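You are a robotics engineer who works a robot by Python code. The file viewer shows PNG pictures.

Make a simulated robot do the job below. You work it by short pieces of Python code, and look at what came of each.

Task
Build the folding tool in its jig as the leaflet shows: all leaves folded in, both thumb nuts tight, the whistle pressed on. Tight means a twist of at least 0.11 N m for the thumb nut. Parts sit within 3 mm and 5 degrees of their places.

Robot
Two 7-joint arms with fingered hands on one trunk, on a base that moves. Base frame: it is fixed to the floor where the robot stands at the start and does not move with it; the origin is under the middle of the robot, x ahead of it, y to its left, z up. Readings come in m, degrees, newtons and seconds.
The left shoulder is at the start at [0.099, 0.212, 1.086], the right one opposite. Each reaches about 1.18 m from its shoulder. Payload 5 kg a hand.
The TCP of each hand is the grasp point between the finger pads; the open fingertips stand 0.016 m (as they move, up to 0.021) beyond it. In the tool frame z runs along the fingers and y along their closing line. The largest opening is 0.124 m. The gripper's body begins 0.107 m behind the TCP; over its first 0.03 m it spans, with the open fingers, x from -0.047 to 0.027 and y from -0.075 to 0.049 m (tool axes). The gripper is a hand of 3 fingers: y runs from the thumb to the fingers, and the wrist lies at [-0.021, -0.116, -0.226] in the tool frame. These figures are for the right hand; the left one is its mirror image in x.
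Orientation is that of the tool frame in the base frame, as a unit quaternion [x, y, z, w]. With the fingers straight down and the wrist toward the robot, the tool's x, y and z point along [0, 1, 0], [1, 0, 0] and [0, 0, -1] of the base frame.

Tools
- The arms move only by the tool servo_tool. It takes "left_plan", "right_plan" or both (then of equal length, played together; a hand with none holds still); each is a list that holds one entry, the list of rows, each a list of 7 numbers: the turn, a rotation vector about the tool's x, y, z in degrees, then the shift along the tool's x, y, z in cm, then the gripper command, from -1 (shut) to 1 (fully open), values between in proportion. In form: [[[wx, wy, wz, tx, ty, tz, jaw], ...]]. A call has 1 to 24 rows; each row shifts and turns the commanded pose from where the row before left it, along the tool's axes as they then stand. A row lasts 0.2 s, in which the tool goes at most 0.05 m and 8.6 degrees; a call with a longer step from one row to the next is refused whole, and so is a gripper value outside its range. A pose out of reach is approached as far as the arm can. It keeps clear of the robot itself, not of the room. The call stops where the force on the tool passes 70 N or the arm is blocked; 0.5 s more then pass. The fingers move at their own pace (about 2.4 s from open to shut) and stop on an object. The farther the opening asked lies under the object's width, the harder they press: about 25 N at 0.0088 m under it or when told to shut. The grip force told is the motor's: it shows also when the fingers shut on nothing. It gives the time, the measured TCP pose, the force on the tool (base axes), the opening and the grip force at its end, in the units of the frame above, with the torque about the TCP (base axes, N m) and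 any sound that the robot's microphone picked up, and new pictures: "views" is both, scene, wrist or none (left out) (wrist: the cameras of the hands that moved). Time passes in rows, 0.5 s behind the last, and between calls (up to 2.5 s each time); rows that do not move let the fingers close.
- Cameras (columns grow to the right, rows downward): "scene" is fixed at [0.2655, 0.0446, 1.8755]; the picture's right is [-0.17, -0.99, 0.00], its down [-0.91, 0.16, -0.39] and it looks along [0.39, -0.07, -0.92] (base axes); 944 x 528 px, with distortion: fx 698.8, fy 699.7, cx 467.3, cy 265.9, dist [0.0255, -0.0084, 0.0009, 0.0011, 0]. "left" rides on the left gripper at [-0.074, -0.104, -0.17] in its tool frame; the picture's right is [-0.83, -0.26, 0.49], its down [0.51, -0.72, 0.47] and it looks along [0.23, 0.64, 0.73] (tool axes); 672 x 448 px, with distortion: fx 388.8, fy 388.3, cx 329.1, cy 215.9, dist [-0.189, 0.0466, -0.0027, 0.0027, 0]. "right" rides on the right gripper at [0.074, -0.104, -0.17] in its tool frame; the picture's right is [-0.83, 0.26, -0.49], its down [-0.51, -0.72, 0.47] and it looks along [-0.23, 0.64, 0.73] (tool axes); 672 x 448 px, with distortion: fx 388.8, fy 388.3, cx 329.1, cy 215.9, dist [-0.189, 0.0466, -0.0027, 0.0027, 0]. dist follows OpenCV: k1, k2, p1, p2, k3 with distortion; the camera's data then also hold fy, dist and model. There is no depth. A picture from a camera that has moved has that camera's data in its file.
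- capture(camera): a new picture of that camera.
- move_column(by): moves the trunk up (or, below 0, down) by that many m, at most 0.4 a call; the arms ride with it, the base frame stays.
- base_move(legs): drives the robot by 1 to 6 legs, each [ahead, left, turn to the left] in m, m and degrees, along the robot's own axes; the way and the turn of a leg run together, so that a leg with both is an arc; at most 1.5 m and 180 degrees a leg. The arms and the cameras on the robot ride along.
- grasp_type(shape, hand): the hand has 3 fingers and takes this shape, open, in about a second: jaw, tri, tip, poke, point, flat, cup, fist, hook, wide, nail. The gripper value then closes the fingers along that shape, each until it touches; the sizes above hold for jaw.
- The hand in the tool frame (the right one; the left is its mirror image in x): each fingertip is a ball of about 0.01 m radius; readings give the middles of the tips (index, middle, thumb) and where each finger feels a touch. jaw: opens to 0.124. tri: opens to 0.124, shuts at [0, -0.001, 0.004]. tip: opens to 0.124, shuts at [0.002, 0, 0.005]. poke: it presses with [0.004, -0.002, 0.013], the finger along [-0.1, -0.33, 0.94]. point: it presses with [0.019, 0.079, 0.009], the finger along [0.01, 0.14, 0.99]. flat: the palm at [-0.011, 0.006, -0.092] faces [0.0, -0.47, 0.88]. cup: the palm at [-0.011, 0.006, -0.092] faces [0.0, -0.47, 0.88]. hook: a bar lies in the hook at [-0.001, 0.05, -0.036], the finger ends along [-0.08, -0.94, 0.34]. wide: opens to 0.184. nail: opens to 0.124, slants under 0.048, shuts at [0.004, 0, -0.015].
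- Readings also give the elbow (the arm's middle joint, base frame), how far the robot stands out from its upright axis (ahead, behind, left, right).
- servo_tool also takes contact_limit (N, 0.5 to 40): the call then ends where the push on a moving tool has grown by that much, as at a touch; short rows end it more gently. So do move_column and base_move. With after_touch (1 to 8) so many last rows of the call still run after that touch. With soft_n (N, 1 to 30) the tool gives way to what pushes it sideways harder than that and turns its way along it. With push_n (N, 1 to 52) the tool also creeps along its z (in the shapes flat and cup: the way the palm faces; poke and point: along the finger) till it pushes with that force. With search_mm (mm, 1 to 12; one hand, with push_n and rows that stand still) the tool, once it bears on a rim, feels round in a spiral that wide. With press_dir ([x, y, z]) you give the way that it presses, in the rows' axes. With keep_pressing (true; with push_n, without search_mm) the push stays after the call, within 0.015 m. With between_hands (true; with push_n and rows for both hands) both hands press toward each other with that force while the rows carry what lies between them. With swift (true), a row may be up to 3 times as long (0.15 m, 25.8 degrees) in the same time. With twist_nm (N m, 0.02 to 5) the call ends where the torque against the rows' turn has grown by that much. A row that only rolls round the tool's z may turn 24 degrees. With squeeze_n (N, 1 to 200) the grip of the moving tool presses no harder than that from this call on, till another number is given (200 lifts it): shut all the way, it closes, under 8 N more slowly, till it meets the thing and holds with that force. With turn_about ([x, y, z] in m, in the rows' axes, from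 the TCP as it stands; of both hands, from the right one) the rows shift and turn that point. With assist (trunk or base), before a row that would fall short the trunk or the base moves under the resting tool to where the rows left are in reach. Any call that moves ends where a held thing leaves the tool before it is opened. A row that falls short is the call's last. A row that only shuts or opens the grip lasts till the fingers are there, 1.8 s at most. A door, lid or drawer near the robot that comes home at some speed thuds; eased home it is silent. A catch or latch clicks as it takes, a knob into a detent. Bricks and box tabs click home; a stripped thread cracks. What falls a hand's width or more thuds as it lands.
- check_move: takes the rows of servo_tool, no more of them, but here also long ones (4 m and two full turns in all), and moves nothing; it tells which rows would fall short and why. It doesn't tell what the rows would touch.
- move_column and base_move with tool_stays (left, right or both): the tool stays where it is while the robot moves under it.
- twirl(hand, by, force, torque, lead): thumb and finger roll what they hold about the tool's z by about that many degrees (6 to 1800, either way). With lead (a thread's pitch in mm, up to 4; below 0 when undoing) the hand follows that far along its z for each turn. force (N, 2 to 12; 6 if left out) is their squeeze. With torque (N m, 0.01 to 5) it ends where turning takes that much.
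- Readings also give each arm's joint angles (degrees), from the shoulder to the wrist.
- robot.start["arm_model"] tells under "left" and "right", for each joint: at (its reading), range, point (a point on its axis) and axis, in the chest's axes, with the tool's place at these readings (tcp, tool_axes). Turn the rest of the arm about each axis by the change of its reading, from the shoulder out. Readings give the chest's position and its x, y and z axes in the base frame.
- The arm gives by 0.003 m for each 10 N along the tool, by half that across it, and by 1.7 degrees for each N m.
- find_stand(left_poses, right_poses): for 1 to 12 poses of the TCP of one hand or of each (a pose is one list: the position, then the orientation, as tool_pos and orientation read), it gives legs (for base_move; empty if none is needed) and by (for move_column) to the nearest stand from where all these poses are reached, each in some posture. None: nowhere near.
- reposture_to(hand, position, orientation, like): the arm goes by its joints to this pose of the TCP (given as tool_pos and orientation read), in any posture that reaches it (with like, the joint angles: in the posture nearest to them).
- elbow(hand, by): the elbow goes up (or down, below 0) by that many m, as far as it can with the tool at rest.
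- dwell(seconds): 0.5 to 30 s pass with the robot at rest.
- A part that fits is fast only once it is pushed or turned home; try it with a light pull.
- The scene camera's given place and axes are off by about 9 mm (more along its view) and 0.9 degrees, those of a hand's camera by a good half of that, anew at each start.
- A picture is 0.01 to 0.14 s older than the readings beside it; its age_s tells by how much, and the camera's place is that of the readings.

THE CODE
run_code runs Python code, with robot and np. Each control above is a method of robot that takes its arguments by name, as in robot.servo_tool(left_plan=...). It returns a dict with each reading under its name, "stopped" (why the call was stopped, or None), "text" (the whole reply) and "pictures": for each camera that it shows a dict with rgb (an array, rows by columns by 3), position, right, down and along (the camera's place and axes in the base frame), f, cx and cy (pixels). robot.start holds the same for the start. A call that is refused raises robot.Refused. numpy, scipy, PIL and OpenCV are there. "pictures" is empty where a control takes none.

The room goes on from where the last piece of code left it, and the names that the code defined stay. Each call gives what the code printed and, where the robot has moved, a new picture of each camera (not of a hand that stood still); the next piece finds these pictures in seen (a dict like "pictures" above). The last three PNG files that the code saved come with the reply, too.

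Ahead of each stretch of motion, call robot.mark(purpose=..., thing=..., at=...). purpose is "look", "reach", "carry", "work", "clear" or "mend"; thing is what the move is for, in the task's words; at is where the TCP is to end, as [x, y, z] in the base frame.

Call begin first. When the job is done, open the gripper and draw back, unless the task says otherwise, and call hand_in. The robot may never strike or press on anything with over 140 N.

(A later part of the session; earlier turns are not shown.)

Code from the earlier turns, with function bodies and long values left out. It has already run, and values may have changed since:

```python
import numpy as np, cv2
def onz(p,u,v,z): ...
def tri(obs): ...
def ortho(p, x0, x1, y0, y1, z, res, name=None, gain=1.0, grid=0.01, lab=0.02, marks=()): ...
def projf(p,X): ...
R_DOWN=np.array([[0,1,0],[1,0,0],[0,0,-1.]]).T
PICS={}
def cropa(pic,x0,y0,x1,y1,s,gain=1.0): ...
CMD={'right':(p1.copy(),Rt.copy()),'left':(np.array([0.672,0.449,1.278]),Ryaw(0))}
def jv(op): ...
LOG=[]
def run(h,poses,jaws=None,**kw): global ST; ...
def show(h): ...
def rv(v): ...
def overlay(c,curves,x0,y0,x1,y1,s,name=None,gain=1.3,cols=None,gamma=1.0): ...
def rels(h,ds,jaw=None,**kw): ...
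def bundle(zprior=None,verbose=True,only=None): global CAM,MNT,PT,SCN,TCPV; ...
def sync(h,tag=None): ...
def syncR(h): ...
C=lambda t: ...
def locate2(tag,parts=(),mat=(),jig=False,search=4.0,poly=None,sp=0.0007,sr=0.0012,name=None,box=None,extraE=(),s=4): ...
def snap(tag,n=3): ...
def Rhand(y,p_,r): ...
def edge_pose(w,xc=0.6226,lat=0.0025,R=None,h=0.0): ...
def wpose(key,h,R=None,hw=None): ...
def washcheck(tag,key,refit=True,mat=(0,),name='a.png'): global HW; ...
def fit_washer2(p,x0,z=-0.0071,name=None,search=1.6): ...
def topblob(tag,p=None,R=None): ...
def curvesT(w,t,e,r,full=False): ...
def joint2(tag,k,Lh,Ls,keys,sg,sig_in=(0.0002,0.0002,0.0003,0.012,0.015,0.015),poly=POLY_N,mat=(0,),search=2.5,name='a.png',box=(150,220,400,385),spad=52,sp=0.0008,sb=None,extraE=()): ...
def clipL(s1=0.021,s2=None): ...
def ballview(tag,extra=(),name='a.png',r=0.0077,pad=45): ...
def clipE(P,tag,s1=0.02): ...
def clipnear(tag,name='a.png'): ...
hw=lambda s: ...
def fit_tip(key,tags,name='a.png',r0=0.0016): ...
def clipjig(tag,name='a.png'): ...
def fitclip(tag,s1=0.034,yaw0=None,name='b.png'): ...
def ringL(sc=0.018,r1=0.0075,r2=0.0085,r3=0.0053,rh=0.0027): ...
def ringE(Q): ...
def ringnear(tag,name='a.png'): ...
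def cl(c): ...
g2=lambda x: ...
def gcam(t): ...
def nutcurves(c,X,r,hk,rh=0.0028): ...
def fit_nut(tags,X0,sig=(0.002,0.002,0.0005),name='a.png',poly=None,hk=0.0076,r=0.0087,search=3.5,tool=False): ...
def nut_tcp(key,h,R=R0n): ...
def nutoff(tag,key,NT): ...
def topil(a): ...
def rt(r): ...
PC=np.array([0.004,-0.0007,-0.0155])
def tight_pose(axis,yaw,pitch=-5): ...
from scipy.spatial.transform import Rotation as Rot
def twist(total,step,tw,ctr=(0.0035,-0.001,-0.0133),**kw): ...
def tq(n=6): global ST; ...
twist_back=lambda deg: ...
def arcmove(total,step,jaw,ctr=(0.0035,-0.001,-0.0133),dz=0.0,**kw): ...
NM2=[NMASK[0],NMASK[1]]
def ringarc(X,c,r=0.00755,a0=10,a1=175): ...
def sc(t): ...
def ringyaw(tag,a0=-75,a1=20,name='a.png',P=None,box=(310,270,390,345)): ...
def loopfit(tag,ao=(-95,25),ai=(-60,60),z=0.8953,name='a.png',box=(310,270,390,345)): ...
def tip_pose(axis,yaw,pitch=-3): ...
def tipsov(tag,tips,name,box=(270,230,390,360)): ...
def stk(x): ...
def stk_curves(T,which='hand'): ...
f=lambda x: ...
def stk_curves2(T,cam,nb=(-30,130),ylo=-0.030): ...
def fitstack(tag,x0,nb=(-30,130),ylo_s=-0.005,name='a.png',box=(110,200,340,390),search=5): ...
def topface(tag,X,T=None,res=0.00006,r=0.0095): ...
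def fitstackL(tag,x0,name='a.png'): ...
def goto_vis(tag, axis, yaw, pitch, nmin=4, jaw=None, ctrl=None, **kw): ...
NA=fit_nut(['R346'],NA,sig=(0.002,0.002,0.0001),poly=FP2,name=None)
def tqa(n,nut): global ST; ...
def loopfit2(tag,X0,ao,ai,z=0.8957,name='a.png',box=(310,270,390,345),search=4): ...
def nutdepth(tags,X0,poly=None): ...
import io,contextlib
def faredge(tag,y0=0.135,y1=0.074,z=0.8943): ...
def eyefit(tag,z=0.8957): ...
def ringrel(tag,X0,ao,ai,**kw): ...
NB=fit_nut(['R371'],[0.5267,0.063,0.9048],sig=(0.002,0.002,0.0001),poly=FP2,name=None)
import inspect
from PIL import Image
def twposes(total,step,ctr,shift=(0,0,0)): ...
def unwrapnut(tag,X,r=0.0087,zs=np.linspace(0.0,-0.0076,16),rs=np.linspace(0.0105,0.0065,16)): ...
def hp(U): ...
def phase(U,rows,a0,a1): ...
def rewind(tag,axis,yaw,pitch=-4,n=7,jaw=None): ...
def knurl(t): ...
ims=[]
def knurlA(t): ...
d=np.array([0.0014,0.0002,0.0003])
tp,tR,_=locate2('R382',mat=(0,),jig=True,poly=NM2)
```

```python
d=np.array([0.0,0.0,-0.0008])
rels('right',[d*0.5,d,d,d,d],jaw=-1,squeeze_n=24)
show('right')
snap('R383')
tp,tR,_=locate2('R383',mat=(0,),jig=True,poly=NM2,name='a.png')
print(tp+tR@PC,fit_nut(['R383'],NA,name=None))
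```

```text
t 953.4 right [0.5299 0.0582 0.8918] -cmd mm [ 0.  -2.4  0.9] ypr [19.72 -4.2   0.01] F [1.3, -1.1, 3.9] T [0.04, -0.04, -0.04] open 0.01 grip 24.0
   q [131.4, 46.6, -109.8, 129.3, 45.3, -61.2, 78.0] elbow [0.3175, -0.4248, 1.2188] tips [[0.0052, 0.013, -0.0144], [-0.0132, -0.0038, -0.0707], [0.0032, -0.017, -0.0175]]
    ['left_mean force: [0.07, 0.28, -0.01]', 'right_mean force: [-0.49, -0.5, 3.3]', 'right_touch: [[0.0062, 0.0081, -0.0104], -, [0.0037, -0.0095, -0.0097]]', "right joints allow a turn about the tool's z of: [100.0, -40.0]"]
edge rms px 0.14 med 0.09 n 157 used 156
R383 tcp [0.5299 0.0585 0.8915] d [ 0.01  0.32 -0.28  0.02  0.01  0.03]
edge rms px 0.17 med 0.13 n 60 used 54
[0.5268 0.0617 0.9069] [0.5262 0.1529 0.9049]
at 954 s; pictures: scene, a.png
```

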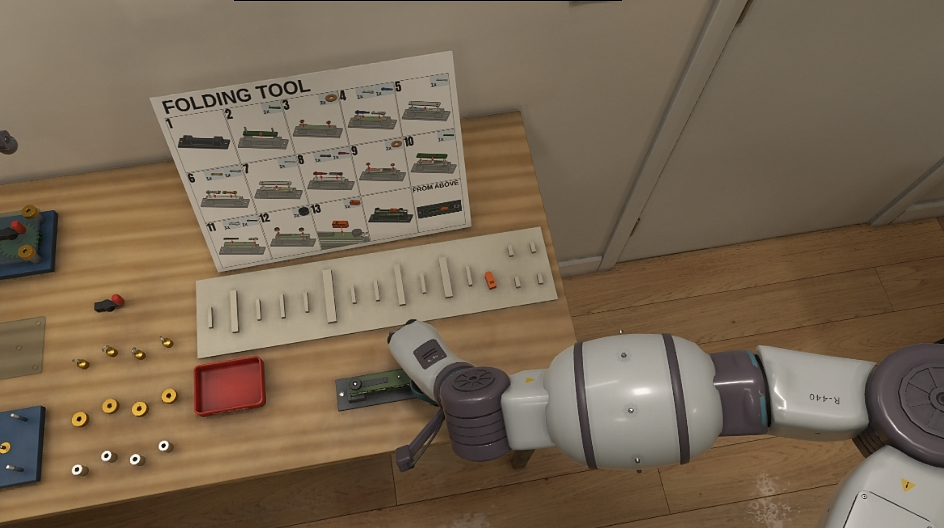

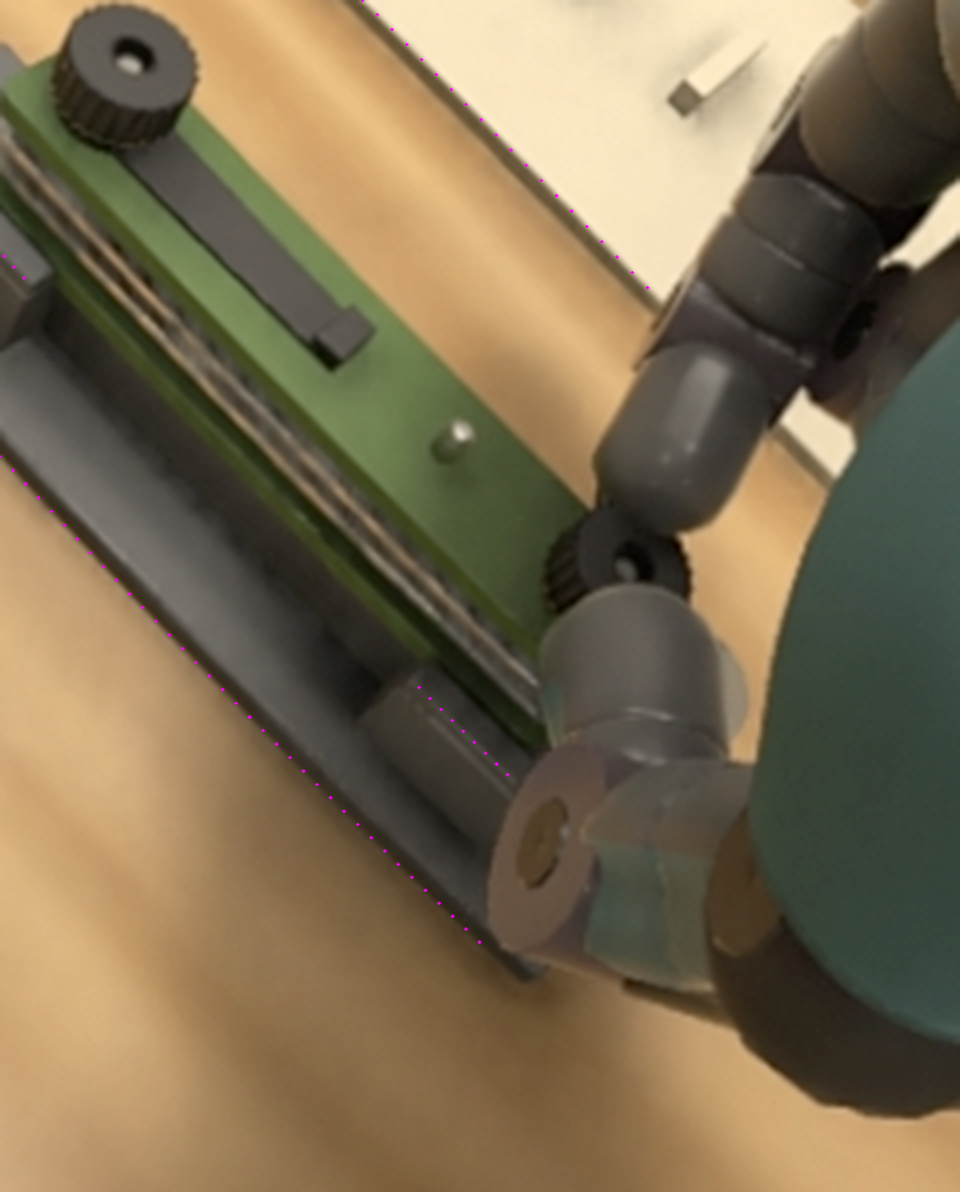

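```python
ps=twposes(24,2.4,(0.0045,-0.001,-0.012))
run('right',ps,-1,twist_nm=0.16)
show('right')
tqa(3,NB)
snap('R384')
tp,tR,_=locate2('R384',mat=(0,),jig=True,poly=NM2,name='a.png')
print(tp+tR@PC,fit_nut(['R384'],NA,name=None))
```

```text
t 956.6 right [0.5282 0.0578 0.8915] -cmd mm [ 0.1 -1.8  0.6] ypr [-3.98 -3.88  0.3 ] F [0.4, -1.5, 5.3] T [0.04, -0.05, 0.07] open 0.0092 grip 23.7
   q [129.5, 40.5, -107.4, 129.8, 45.2, -81.7, 100.9] elbow [0.3498, -0.3863, 1.2127] tips [[0.0084, 0.0144, -0.0155], [-0.0132, -0.0038, -0.0707], [0.001, -0.0166, -0.0164]]
    ['right_touch: [[0.0031, 0.0068, -0.0079], -, [0.0018, -0.0092, -0.0097]]', "right joints allow a turn about the tool's z of: [80.0, -260.0]"]
Tz [0.08 0.12 0.13] about nut axis 0.108 +- 0.014 F [-0.19 -0.79  5.37] touch [[0.0044, 0.0067, -0.0076], None, [0.002, -0.009, -0.0101]]
edge rms px 0.13 med 0.07 n 178 used 178
R384 tcp [0.5274 0.057  0.8918] d [-0.67 -0.64  0.34  0.04 -0.   -0.  ]
edge rms px 0.24 med 0.16 n 60 used 54
[0.5259 0.061  0.9073] [0.5267 0.153  0.9048]
at 958 s; pictures: scene, right, a.png
```

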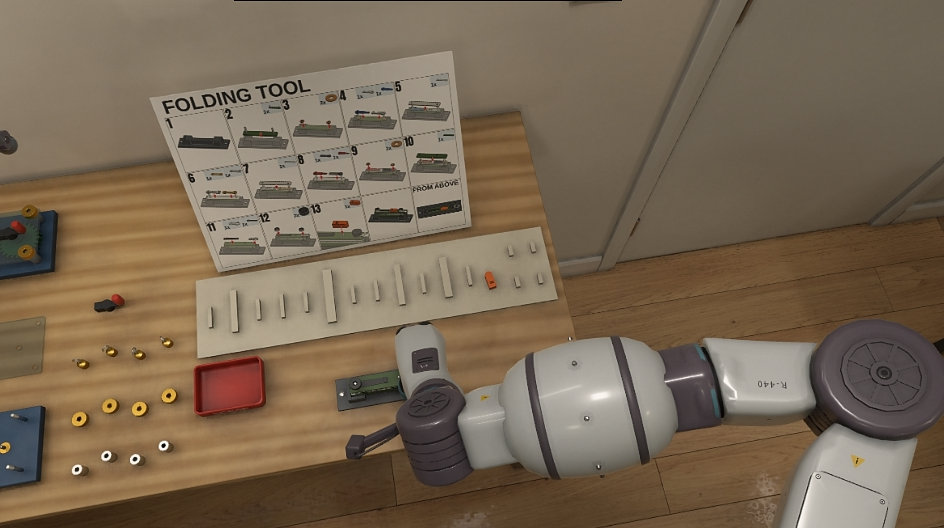

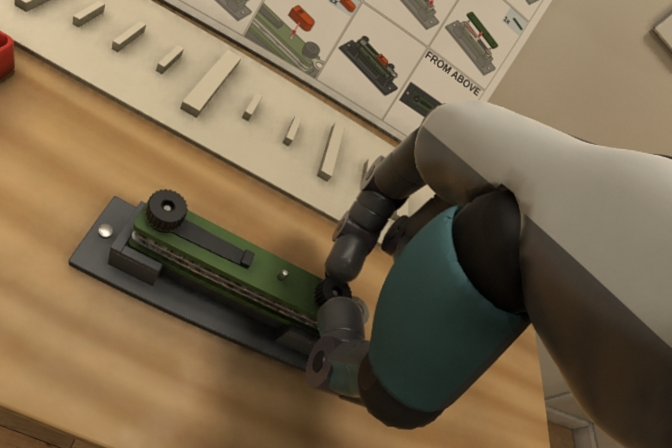

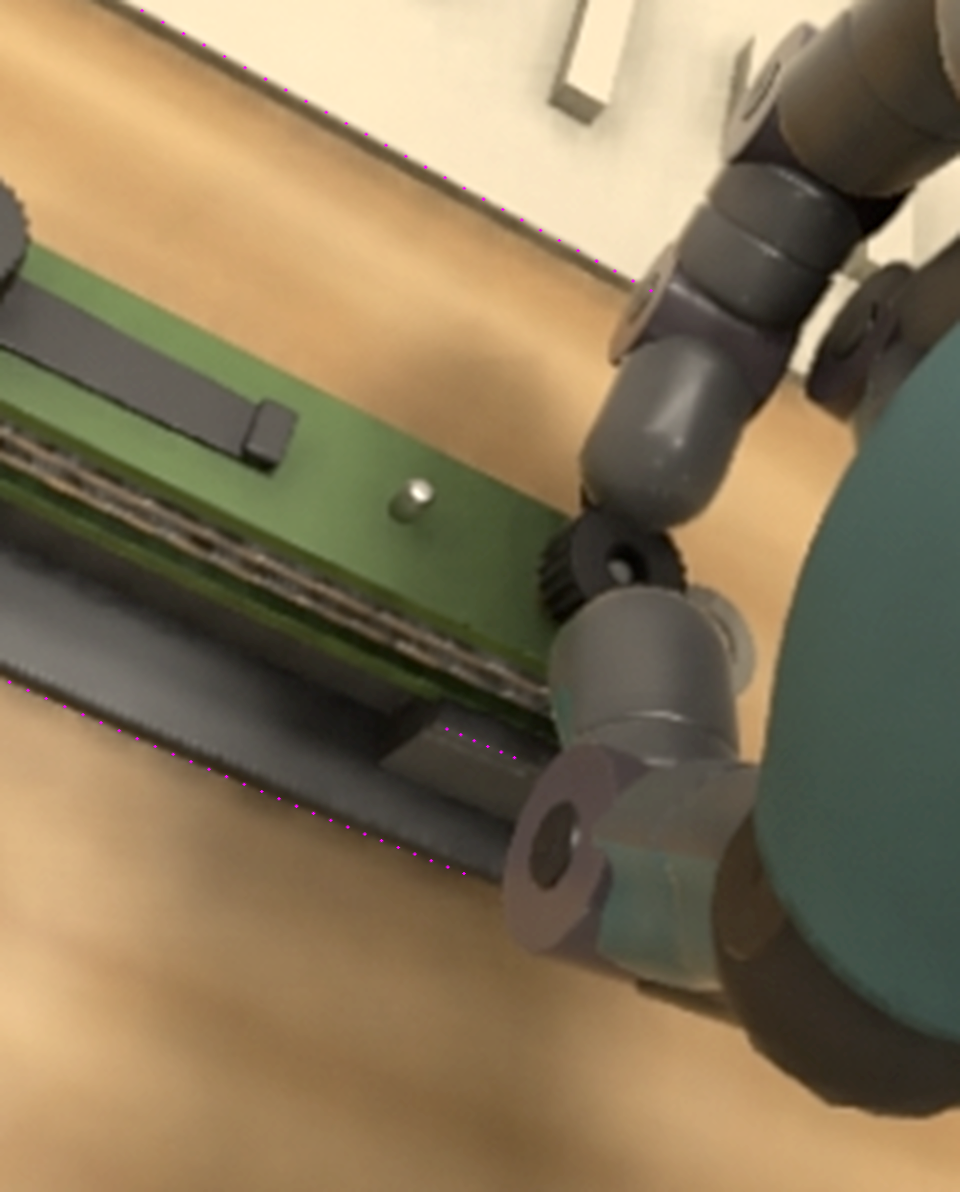

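```python
ps=twposes(22,2.0,(0.005,-0.001,-0.012),shift=(0.0003,0.0005,0))
run('right',ps,-1,twist_nm=0.07)
show('right')
tqa(4,NB)
snap('R385')
tp,tR,_=locate2('R385',mat=(0,),jig=True,poly=NM2,name='a.png')
print(tp+tR@PC,fit_nut(['R385'],NA,name=None))
```

```text
!! stopped in row 5 (right hand): the torque grew by the amount asked; the commanded pose is now the measured one []
t 960.3 right [0.5268 0.0568 0.8932] -cmd mm [ 0.4 -3.1  2.3] ypr [-11.54  -3.98   0.16] F [-1.3, -1.2, 0.2] T [0.0, -0.01, 0.18] open 0.0093 grip 23.9
   q [127.1, 38.1, -106.5, 128.8, 45.6, -88.1, 107.6] elbow [0.3648, -0.3666, 1.2108] tips [[0.0082, 0.0141, -0.0133], [-0.0132, -0.0038, -0.0707], [0.0028, -0.0161, -0.017]]
    ['right_touch: [[0.0051, 0.0063, -0.0077], -, [0.0035, -0.0083, -0.0086]]', "right joints allow a turn about the tool's z of: [70.0, -260.0]", 'stopped in row 5 (right hand): the torque grew by the amount asked; the commanded pose is now the measured one']
Tz [0.13 0.1  0.1  0.15] about nut axis 0.114 +- 0.013 F [-1.27 -0.85  2.09] touch [[0.0046, 0.0077, -0.0083], None, [0.0042, -0.0084, -0.0074]]
edge rms px 0.12 med 0.07 n 172 used 171
R385 tcp [0.5264 0.0565 0.8926] d [-0.06  0.   -0.6  -0.06  0.01  0.03]
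edge rms px 0.25 med 0.23 n 60 used 52
[0.5255 0.0608 0.908 ] [0.5268 0.1531 0.9049]
at 963 s; pictures: scene, right, a.png
```

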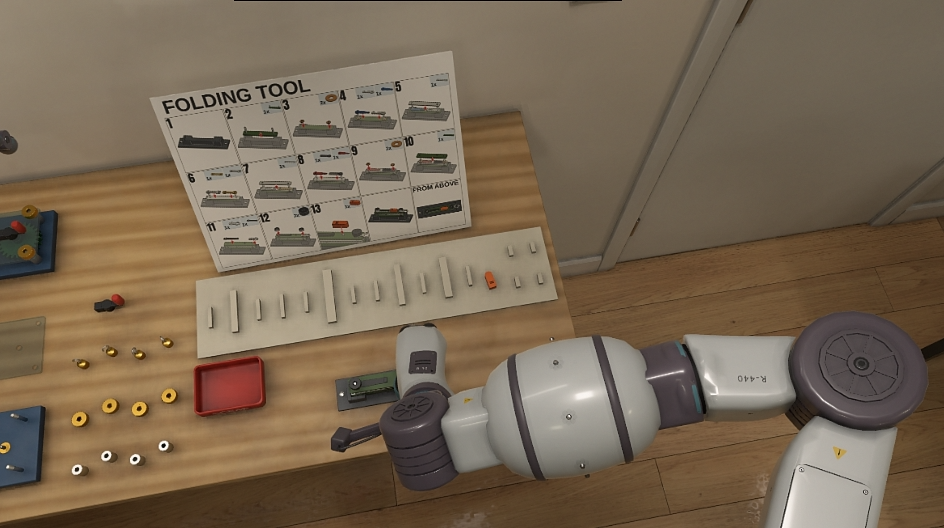

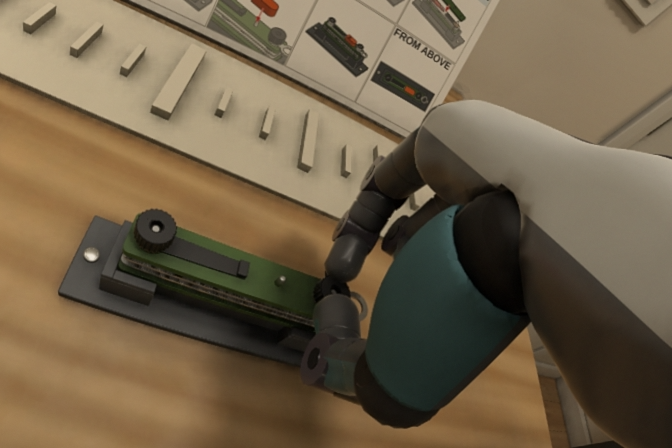

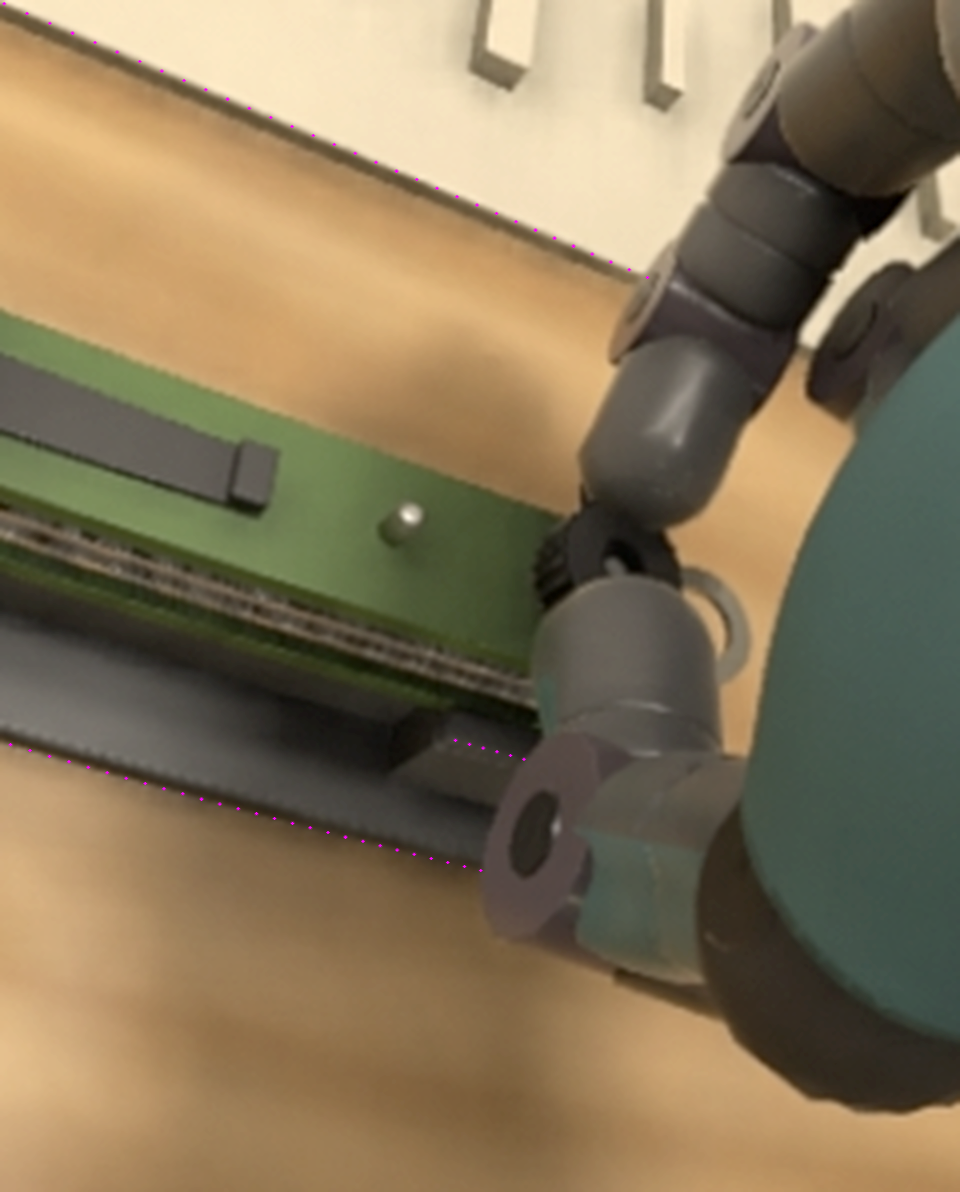

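```python
sync('right');syncR('right')
ps=twposes(14,1.75,(0.0052,-0.001,-0.011),shift=(0.0,0.0,0.0))
ps=[(p+np.array([0.0006,0.0007,-0.0014])*min(1,i/3),R) for i,(p,R) in enumerate(ps)]
run('right',ps,-1,twist_nm=0.08)
show('right')
tqa(4,NB)
snap('R386')
tp,tR,_=locate2('R386',mat=(0,),jig=True,poly=NM2,name='a.png')
print(tp+tR@PC,fit_nut(['R386'],NA,name=None))
```

```text
t 965.2 right [0.526  0.0557 0.8927] -cmd mm [ 0.2 -1.5  0.9] ypr [-25.53  -4.06   0.42] F [-2.2, -4.1, 5.2] T [0.05, -0.05, 0.17] open 0.0092 grip 24.0
   q [125.3, 34.1, -104.6, 126.6, 49.3, -98.2, 119.4] elbow [0.3782, -0.3376, 1.2019] tips [[0.0082, 0.0141, -0.0133], [-0.0132, -0.0038, -0.0707], [0.0039, -0.0158, -0.0166]]
    ['right_touch: [[0.0052, 0.0074, -0.0082], -, [0.0063, -0.009, -0.0085]]', "right joints allow a turn about the tool's z of: [60.0, -280.0]"]
Tz [0.15 0.15 0.13 0.15] about nut axis 0.137 +- 0.013 F [-1.9  -3.18  4.82] touch [[0.0045, 0.0072, -0.0081], None, [0.0036, -0.0086, -0.0079]]
edge rms px 0.12 med 0.09 n 165 used 162
R386 tcp [0.5252 0.0566 0.8925] d [-0.72  1.14 -0.3   0.04  0.04 -0.01]
edge rms px 0.28 med 0.21 n 60 used 56
[0.5252 0.0609 0.9079] [0.5267 0.1531 0.9051]
at 967 s; pictures: scene, right, a.png
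```

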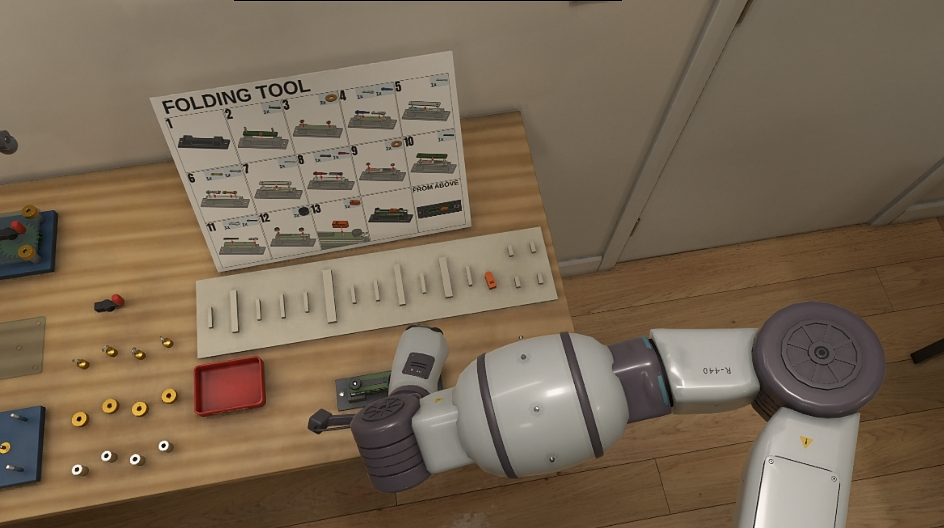

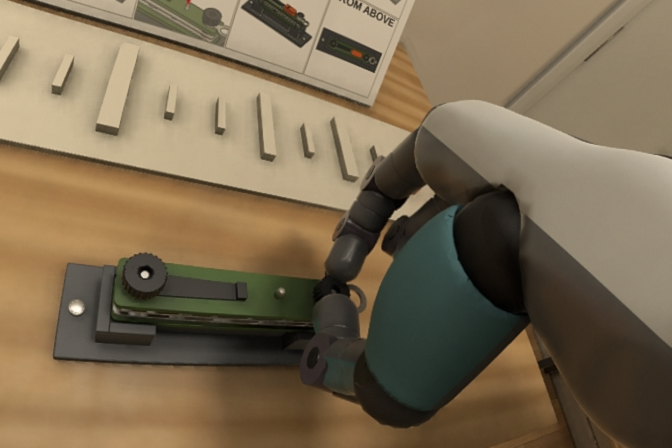

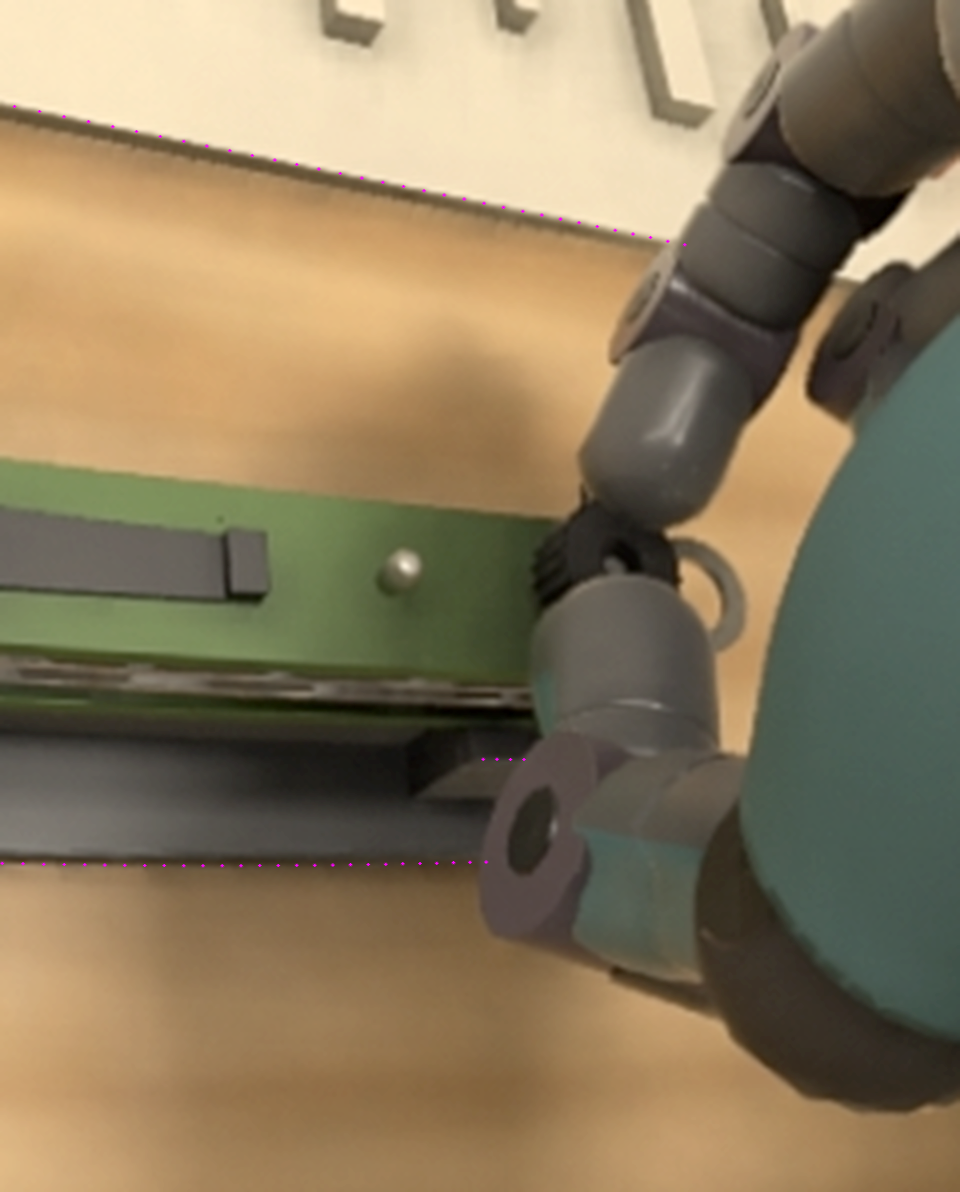

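```python
ps=twposes(10.5,1.75,(0.0056,-0.001,-0.011),shift=(0.0,0.0,0.0))
run('right',ps,-1,twist_nm=0.07)
show('right')
tqa(4,NB)
snap('R387')
tp,tR,_=locate2('R387',mat=(0,),jig=True,poly=NM2,name='a.png')
print(tp+tR@PC,fit_nut(['R387'],NA,name=None))
```

```text
!! stopped in row 4 (right hand): the torque grew by the amount asked; the commanded pose is now the measured one []
t 968.5 right [0.525  0.0568 0.893 ] -cmd mm [ 0.3 -0.6  1.2] ypr [-29.59  -3.97   0.21] F [-1.0, -0.6, -0.2] T [-0.03, 0.02, 0.15] open 0.0086 grip 24.0
   q [124.5, 33.0, -103.7, 125.8, 50.9, -101.3, 122.5] elbow [0.3837, -0.3339, 1.1994] tips [[0.008, 0.0132, -0.0139], [-0.0132, -0.0038, -0.0707], [0.0047, -0.0156, -0.0166]]
    ['right_touch: [[0.005, 0.0077, -0.0077], -, [0.0043, -0.0085, -0.0092]]', "right joints allow a turn about the tool's z of: [50.0, -280.0]", 'stopped in row 4 (right hand): the torque grew by the amount asked; the commanded pose is now the measured one']
Tz [0.15 0.14 0.14 0.12] about nut axis 0.133 +- 0.013 F [-1.31 -1.17  0.48] touch [[0.0044, 0.0068, -0.0091], None, [0.0036, -0.0096, -0.0074]]
edge rms px 0.12 med 0.09 n 163 used 160
R387 tcp [0.5242 0.0566 0.8929] d [-0.82 -0.25 -0.14  0.04 -0.03 -0.  ]
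edge rms px 0.27 med 0.21 n 60 used 57
[0.5246 0.0608 0.9083] [0.5268 0.153  0.9051]
at 971 s; pictures: scene, right, a.png
```

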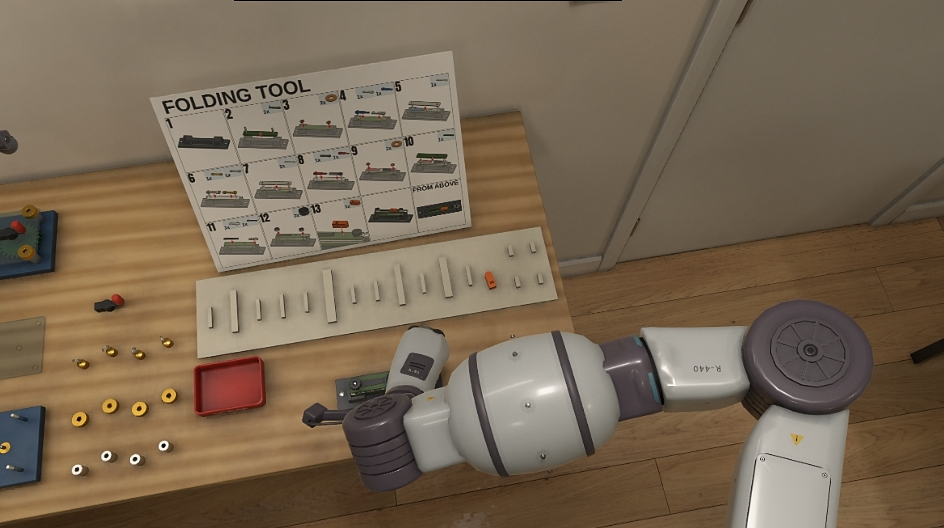

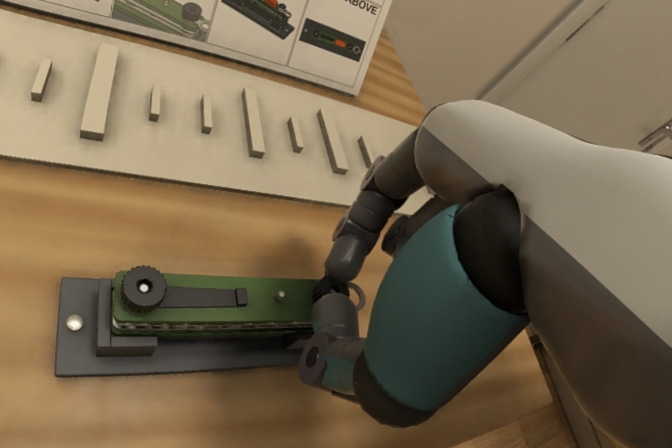

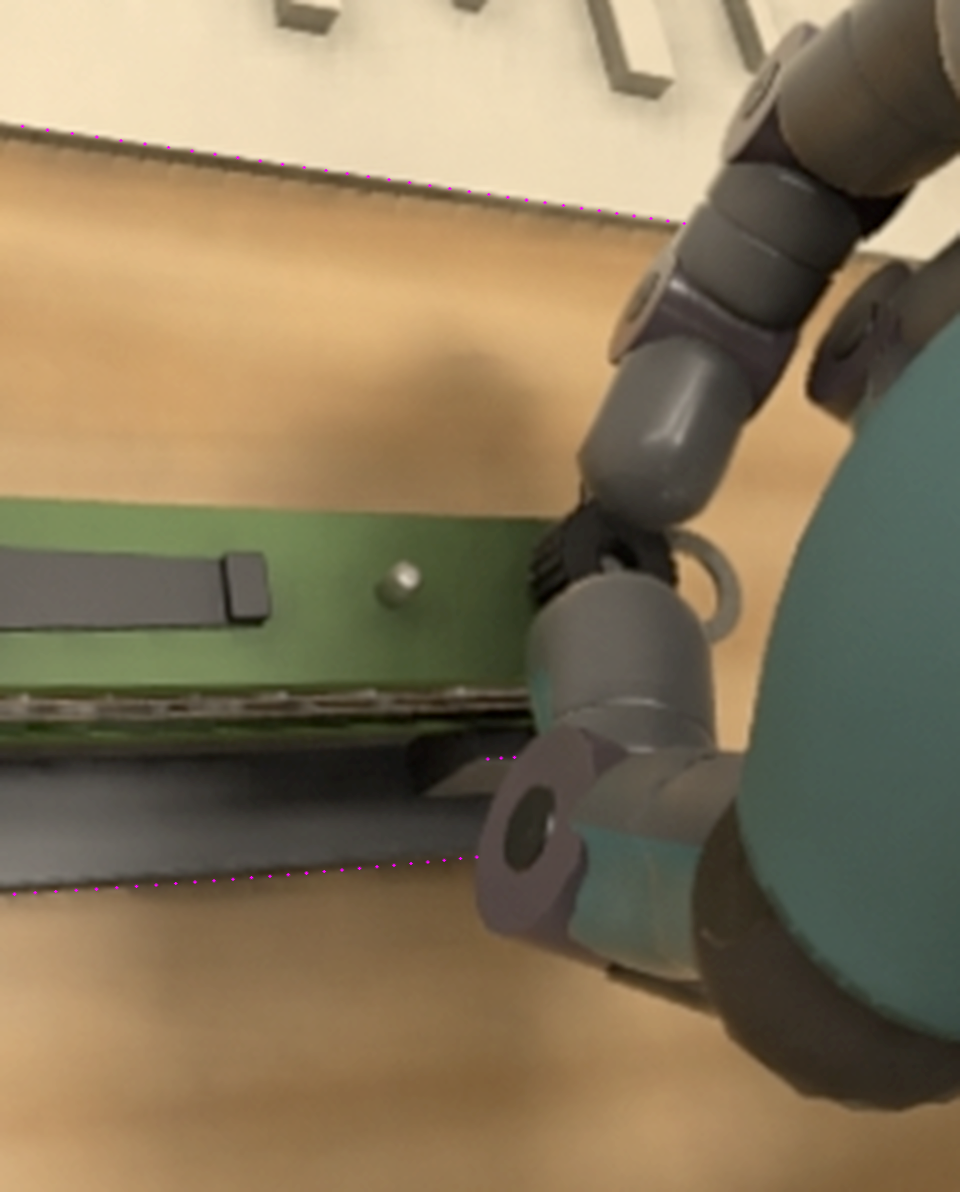

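```python
sync('right');syncR('right')
robot.mark(purpose='clear',thing='thumb nut',at=[0.525,0.057,0.893])
rels('right',[(0,0,0)]*3,jaw=jv(0.022))
show('right')
snap('R388')
tp,tR,_=locate2('R388',mat=(0,),jig=True,poly=NM2,name='a.png')
print(tp+tR@PC)
knurl('R388')
ringrel('R388',[0.527,0.045],(-115,-20),(-125,5),name='b.png')
```

```text
t 972.3 right [0.5254 0.0571 0.8927] -cmd mm [ 0.4  0.3 -0.3] ypr [-29.95  -3.97   0.22] F [0.1, -0.2, 0.0] T [-0.01, -0.02, 0.03] open 0.0234 grip 0.0
   q [124.5, 32.9, -103.6, 125.7, 51.0, -101.5, 122.7] elbow [0.3869, -0.3295, 1.1981] tips [[0.0047, 0.0212, -0.0145], [-0.0119, -0.0041, -0.057], [0.0027, -0.0217, -0.0157]]
    ['left_mean force: [0.03, -0.12, 0.07]', 'right_mean force: [-0.57, -0.24, 0.47]', "right joints allow a turn about the tool's z of: [50.0, -280.0]"]
edge rms px 0.12 med 0.08 n 162 used 161
R388 tcp [0.5245 0.0568 0.8925] d [-0.88 -0.28 -0.2   0.01 -0.03  0.03]
[0.5249 0.0611 0.9079]
R388 [0.5266 0.0629 0.9048] rim [0.8, 0.044] side [12.5, 0.142]
R388 [0.5262 0.0629 0.9047] rim [4.0, 0.044] side [10.0, 0.163]
R388 loop offset 10.3 ring vs scale deg 1.2 scale vs world -0.39
at 972 s; pictures: scene, right, a.png, b.png
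```

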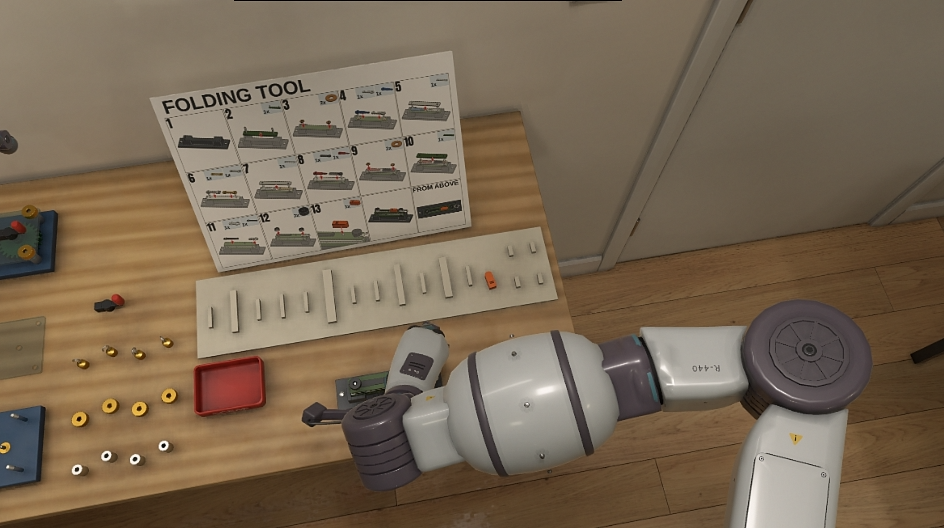

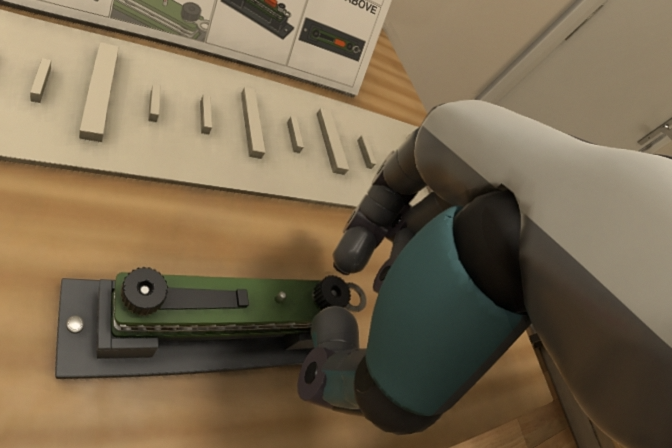

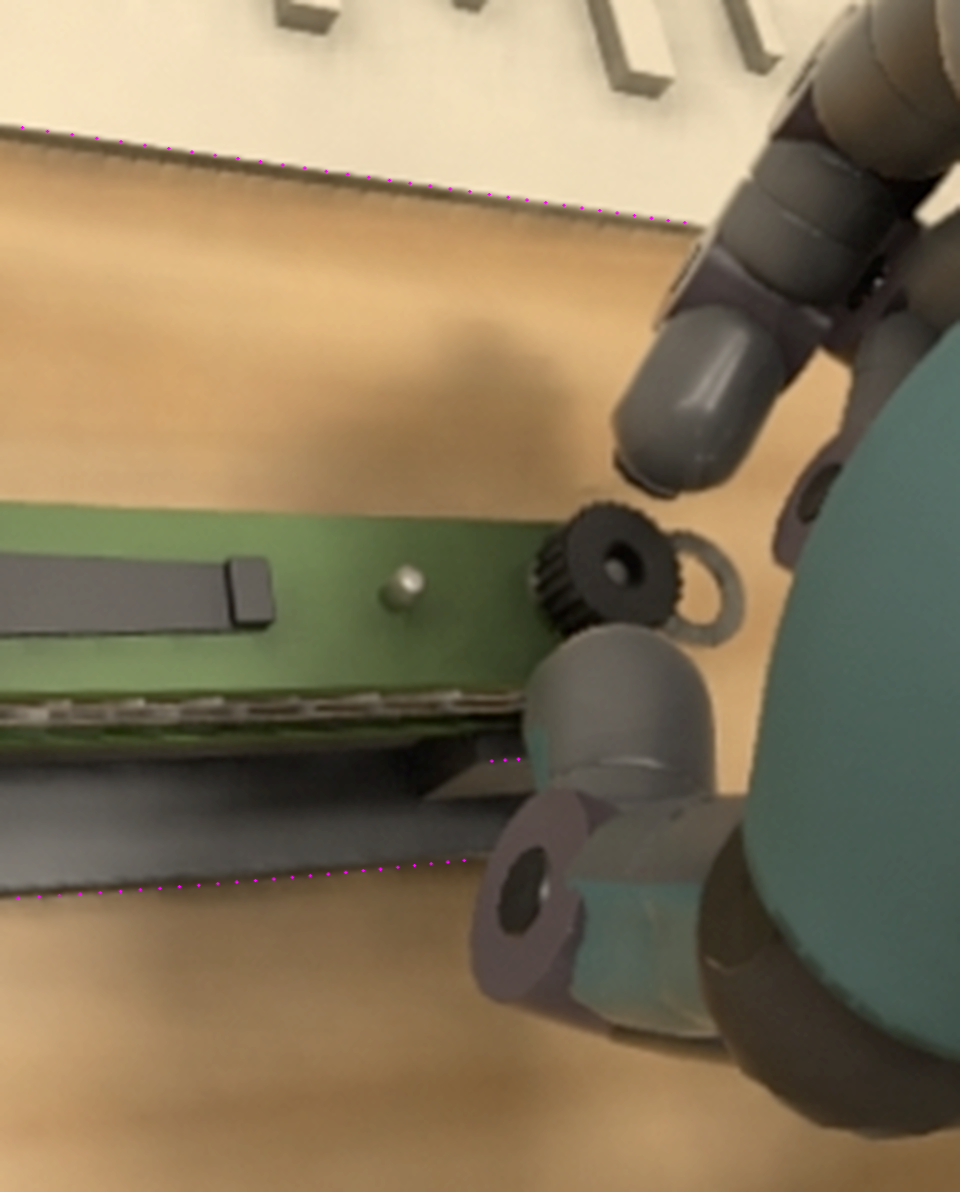

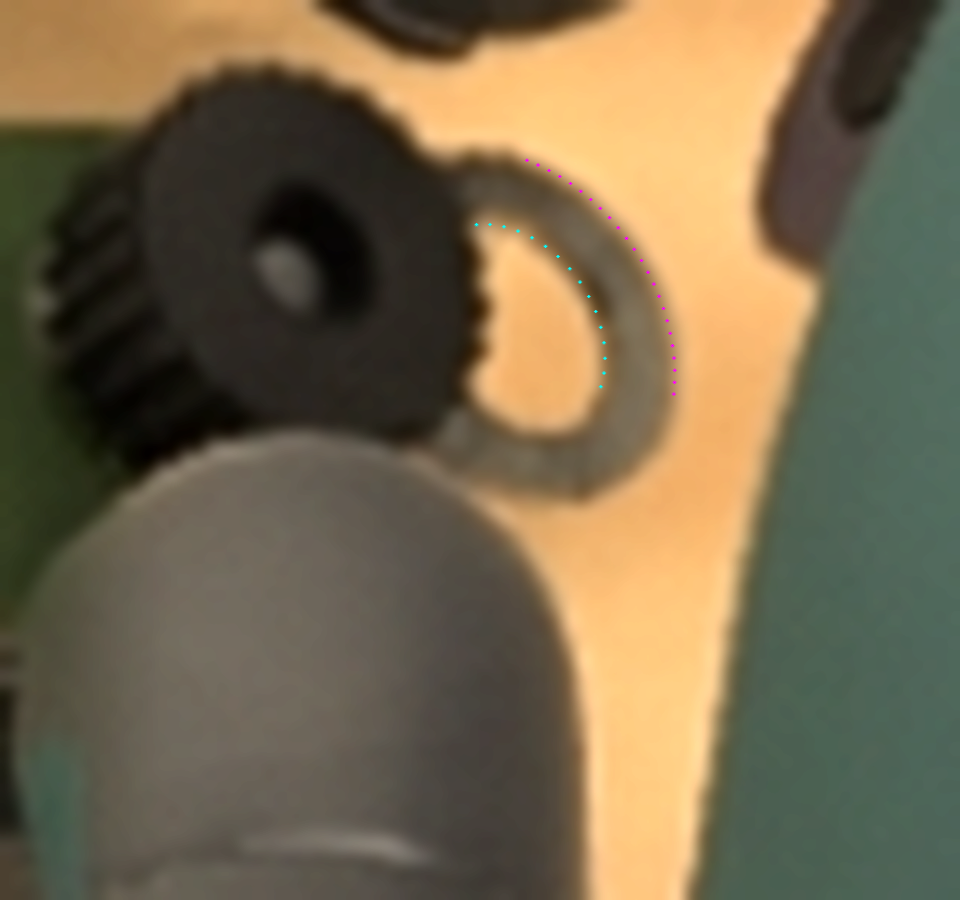

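```python
r=robot.capture(camera='right');print([k for k in r.keys()]);print(r['text'][:600])
r=robot.check_move(right_plan=[[[0,0,0,0,0,-0.1,0]]]);print([k for k in r.keys()])
print(robot.start['text'][:1500])
```

```text
['stopped', 'text', 'taken', 'pictures']
taken
['stopped', 'text', 'every row is in reach', 'right fingertips at the last pose, as now bent (base frame)', 'pictures']
t: 0.0
left_tool_pos: [0.7877, 0.3395, 1.1794]
left_orientation: [0.707, 0.707, 0.0, 0.0]
left_contact_force: [0.4, 0.2, -0.4]
left_ft_torque: [0.02, 0.02, -0.02]
left_opening: 0.1238
left_gripper_force: 0.1
left_shape: jaw
left_fingertips: [[-0.0089, 0.0707, 0.0047], [0.0155, 0.0717, 0.0049], [-0.0003, -0.0722, 0.0017]]
left_joint angles: [114.7, 41.5, -27.3, 95.6, 55.0, -114.5, 26.6]
left_elbow: [0.4653, 0.5172, 1.0435]
right_tool_pos: [0.7263, -0.3783, 1.0947]
right_orientation: [0.707, 0.707, 0.0, 0.0]
right_contact_force: [0.1, 0.2, -0.1]
right_ft_torque: [-0.01, -0.04, -0.02]
right_opening: 0.1235
right_gripper_force: 0.1
right_shape: jaw
right_fingertips: [[0.0092, 0.071, 0.0042], [-0.0162, 0.072, 0.0046], [0.0003, -0.0717, 0.0016]]
right_joint angles: [15.2, 121.2, 31.9, 109.0, 97.1, -57.1, 39.8]
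right_elbow: [0.2179, -0.6084, 1.3205]
trunk travel left (down, up): [-0.275, 0.288]
robot x, y, heading: [0.0004, 0.0013, -0.1]
stands out: [0.883, 0.297, 0.612, 0.707]
chest position: [0.0828, -0.0001, 1.0977]
chest axes: [[0.8074, 0.0, -0.59], [0.0, 1.0, 0.0], [0.59, 0.0, 0.8074]]
at 972 s; pictures: scene
```

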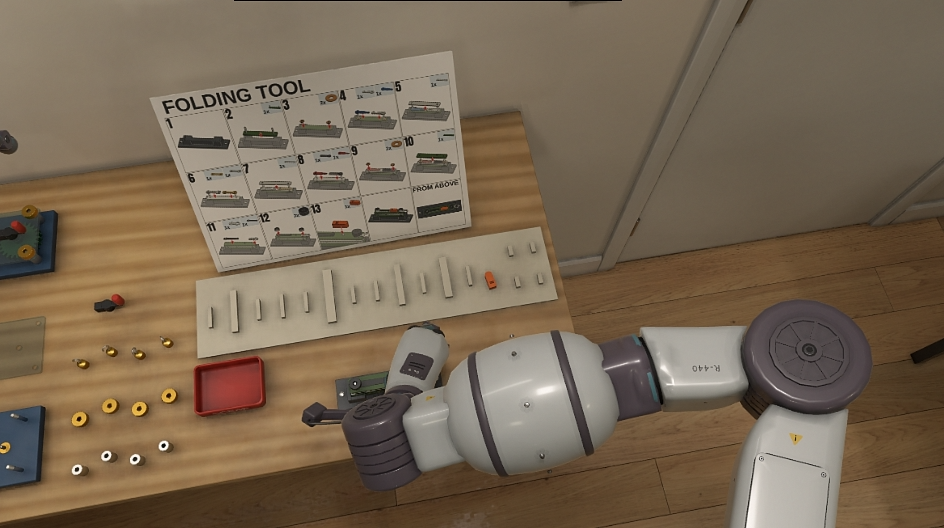

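```python
robot.mark(purpose='look',thing='thumb nut',at=[0.525,0.057,0.893])
tq(6)
```

```text
T [-0.002  0.008 -0.012] sd [0.013 0.017 0.012] Tz [-0.02 -0.03  0.    0.   -0.02  0.  ] F [-0.07  0.1   0.05]
at 975 s; pictures: scene
```

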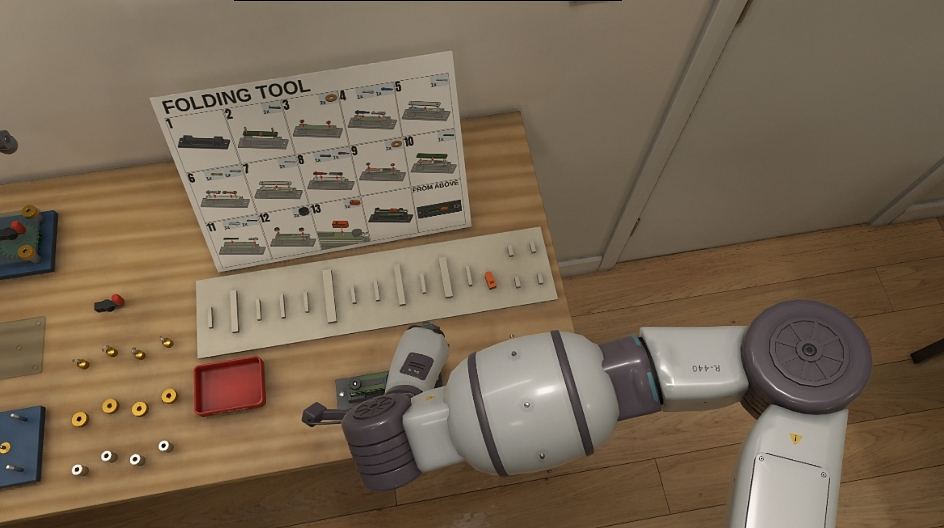

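```python
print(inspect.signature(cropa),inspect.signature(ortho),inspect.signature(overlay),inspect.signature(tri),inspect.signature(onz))
W0=np.array([0.669,-0.0755,0.860])
ims=[];tags=[]
for t in PICS:
    if not t.startswith('R'): continue
    c=C(t);d=W0-c['position']
    if d@np.array(c['along'])<=0: continue
    if np.linalg.norm(d)>0.27: continue
    uv=projf(c,W0)[0];u,v=np.round(uv).astype(int)
    if not(40<u<632 and 40<v<408): continue
    im=np.asarray(c['rgb'],float)[v-40:v+40,u-40:u+40]
    n=((im[...,0]>1.8*im[...,1])&(im[...,0]>90)).sum()
    if n<250: continue
    tags.append((t,n,round(float(np.linalg.norm(d)),3),int(np.degrees(np.arctan2(-d[1],-d[0])))%360,int(np.degrees(np.arcsin(-d[2]/np.linalg.norm(d))))))
print(tags)
```

```text
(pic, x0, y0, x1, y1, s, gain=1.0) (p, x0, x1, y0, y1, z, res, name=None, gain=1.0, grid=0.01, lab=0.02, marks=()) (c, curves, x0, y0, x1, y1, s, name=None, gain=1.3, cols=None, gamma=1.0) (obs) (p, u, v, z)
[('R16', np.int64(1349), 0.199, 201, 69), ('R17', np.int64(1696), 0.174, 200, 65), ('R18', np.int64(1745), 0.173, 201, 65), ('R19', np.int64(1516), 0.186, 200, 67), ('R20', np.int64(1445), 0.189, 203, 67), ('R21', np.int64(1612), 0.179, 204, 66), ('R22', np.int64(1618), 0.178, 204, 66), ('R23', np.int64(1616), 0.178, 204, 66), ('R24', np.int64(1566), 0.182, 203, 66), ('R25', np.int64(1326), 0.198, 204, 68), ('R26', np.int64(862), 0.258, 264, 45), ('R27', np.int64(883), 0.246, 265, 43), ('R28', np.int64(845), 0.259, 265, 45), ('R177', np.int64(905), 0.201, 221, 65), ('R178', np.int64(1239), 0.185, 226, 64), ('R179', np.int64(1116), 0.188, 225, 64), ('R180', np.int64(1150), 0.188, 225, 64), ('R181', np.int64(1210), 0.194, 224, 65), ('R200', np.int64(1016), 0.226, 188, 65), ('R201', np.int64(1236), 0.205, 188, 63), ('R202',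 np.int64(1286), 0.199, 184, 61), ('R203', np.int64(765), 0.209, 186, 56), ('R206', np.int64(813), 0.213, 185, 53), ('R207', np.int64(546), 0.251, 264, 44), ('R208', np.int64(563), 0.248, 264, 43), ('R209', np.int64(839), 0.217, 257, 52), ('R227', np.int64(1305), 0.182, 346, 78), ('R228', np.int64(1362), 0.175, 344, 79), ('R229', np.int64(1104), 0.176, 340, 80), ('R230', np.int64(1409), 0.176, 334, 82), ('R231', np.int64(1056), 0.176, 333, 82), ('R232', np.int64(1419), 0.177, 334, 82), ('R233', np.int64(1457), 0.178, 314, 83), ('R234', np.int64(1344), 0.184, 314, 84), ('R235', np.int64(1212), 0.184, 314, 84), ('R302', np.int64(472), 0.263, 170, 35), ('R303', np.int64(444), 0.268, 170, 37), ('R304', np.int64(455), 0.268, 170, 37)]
at 975 s; pictures: none, as the robot has not moved
```

```python
ims=[]
WT=['R17','R27','R178','R202','R209','R228','R233','R303']
for t in WT:
    c=C(t);u,v=np.round(projf(c,W0)[0]).astype(int);im=np.asarray(c['rgb'],float)[v-40:v+40,u-40:u+40]
    ims.append(cv2.resize(np.clip((im/255*1.3)**0.9*255,0,255).astype(np.uint8),(480,480),interpolation=cv2.INTER_CUBIC))
Image.fromarray(np.vstack([np.hstack(ims[:4]),np.hstack(ims[4:])])).save('a.png')
def cr(t,b,s,g=1.3):
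    im=np.asarray(PICS[t]['rgb'],float)[b[1]:b[3],b[0]:b[2]];return cv2.resize(np.clip(im*g,0,255).astype(np.uint8),None,fx=s,fy=s,interpolation=cv2.INTER_CUBIC)
Image.fromarray(cr('R376',(240,0,500,125),7)).save('b.png')
Image.fromarray(np.vstack([cr('R378',(150,0,420,110),7)])).save('c.png')
```

```text
at 975 s; pictures: a.png, b.png, c.png
```

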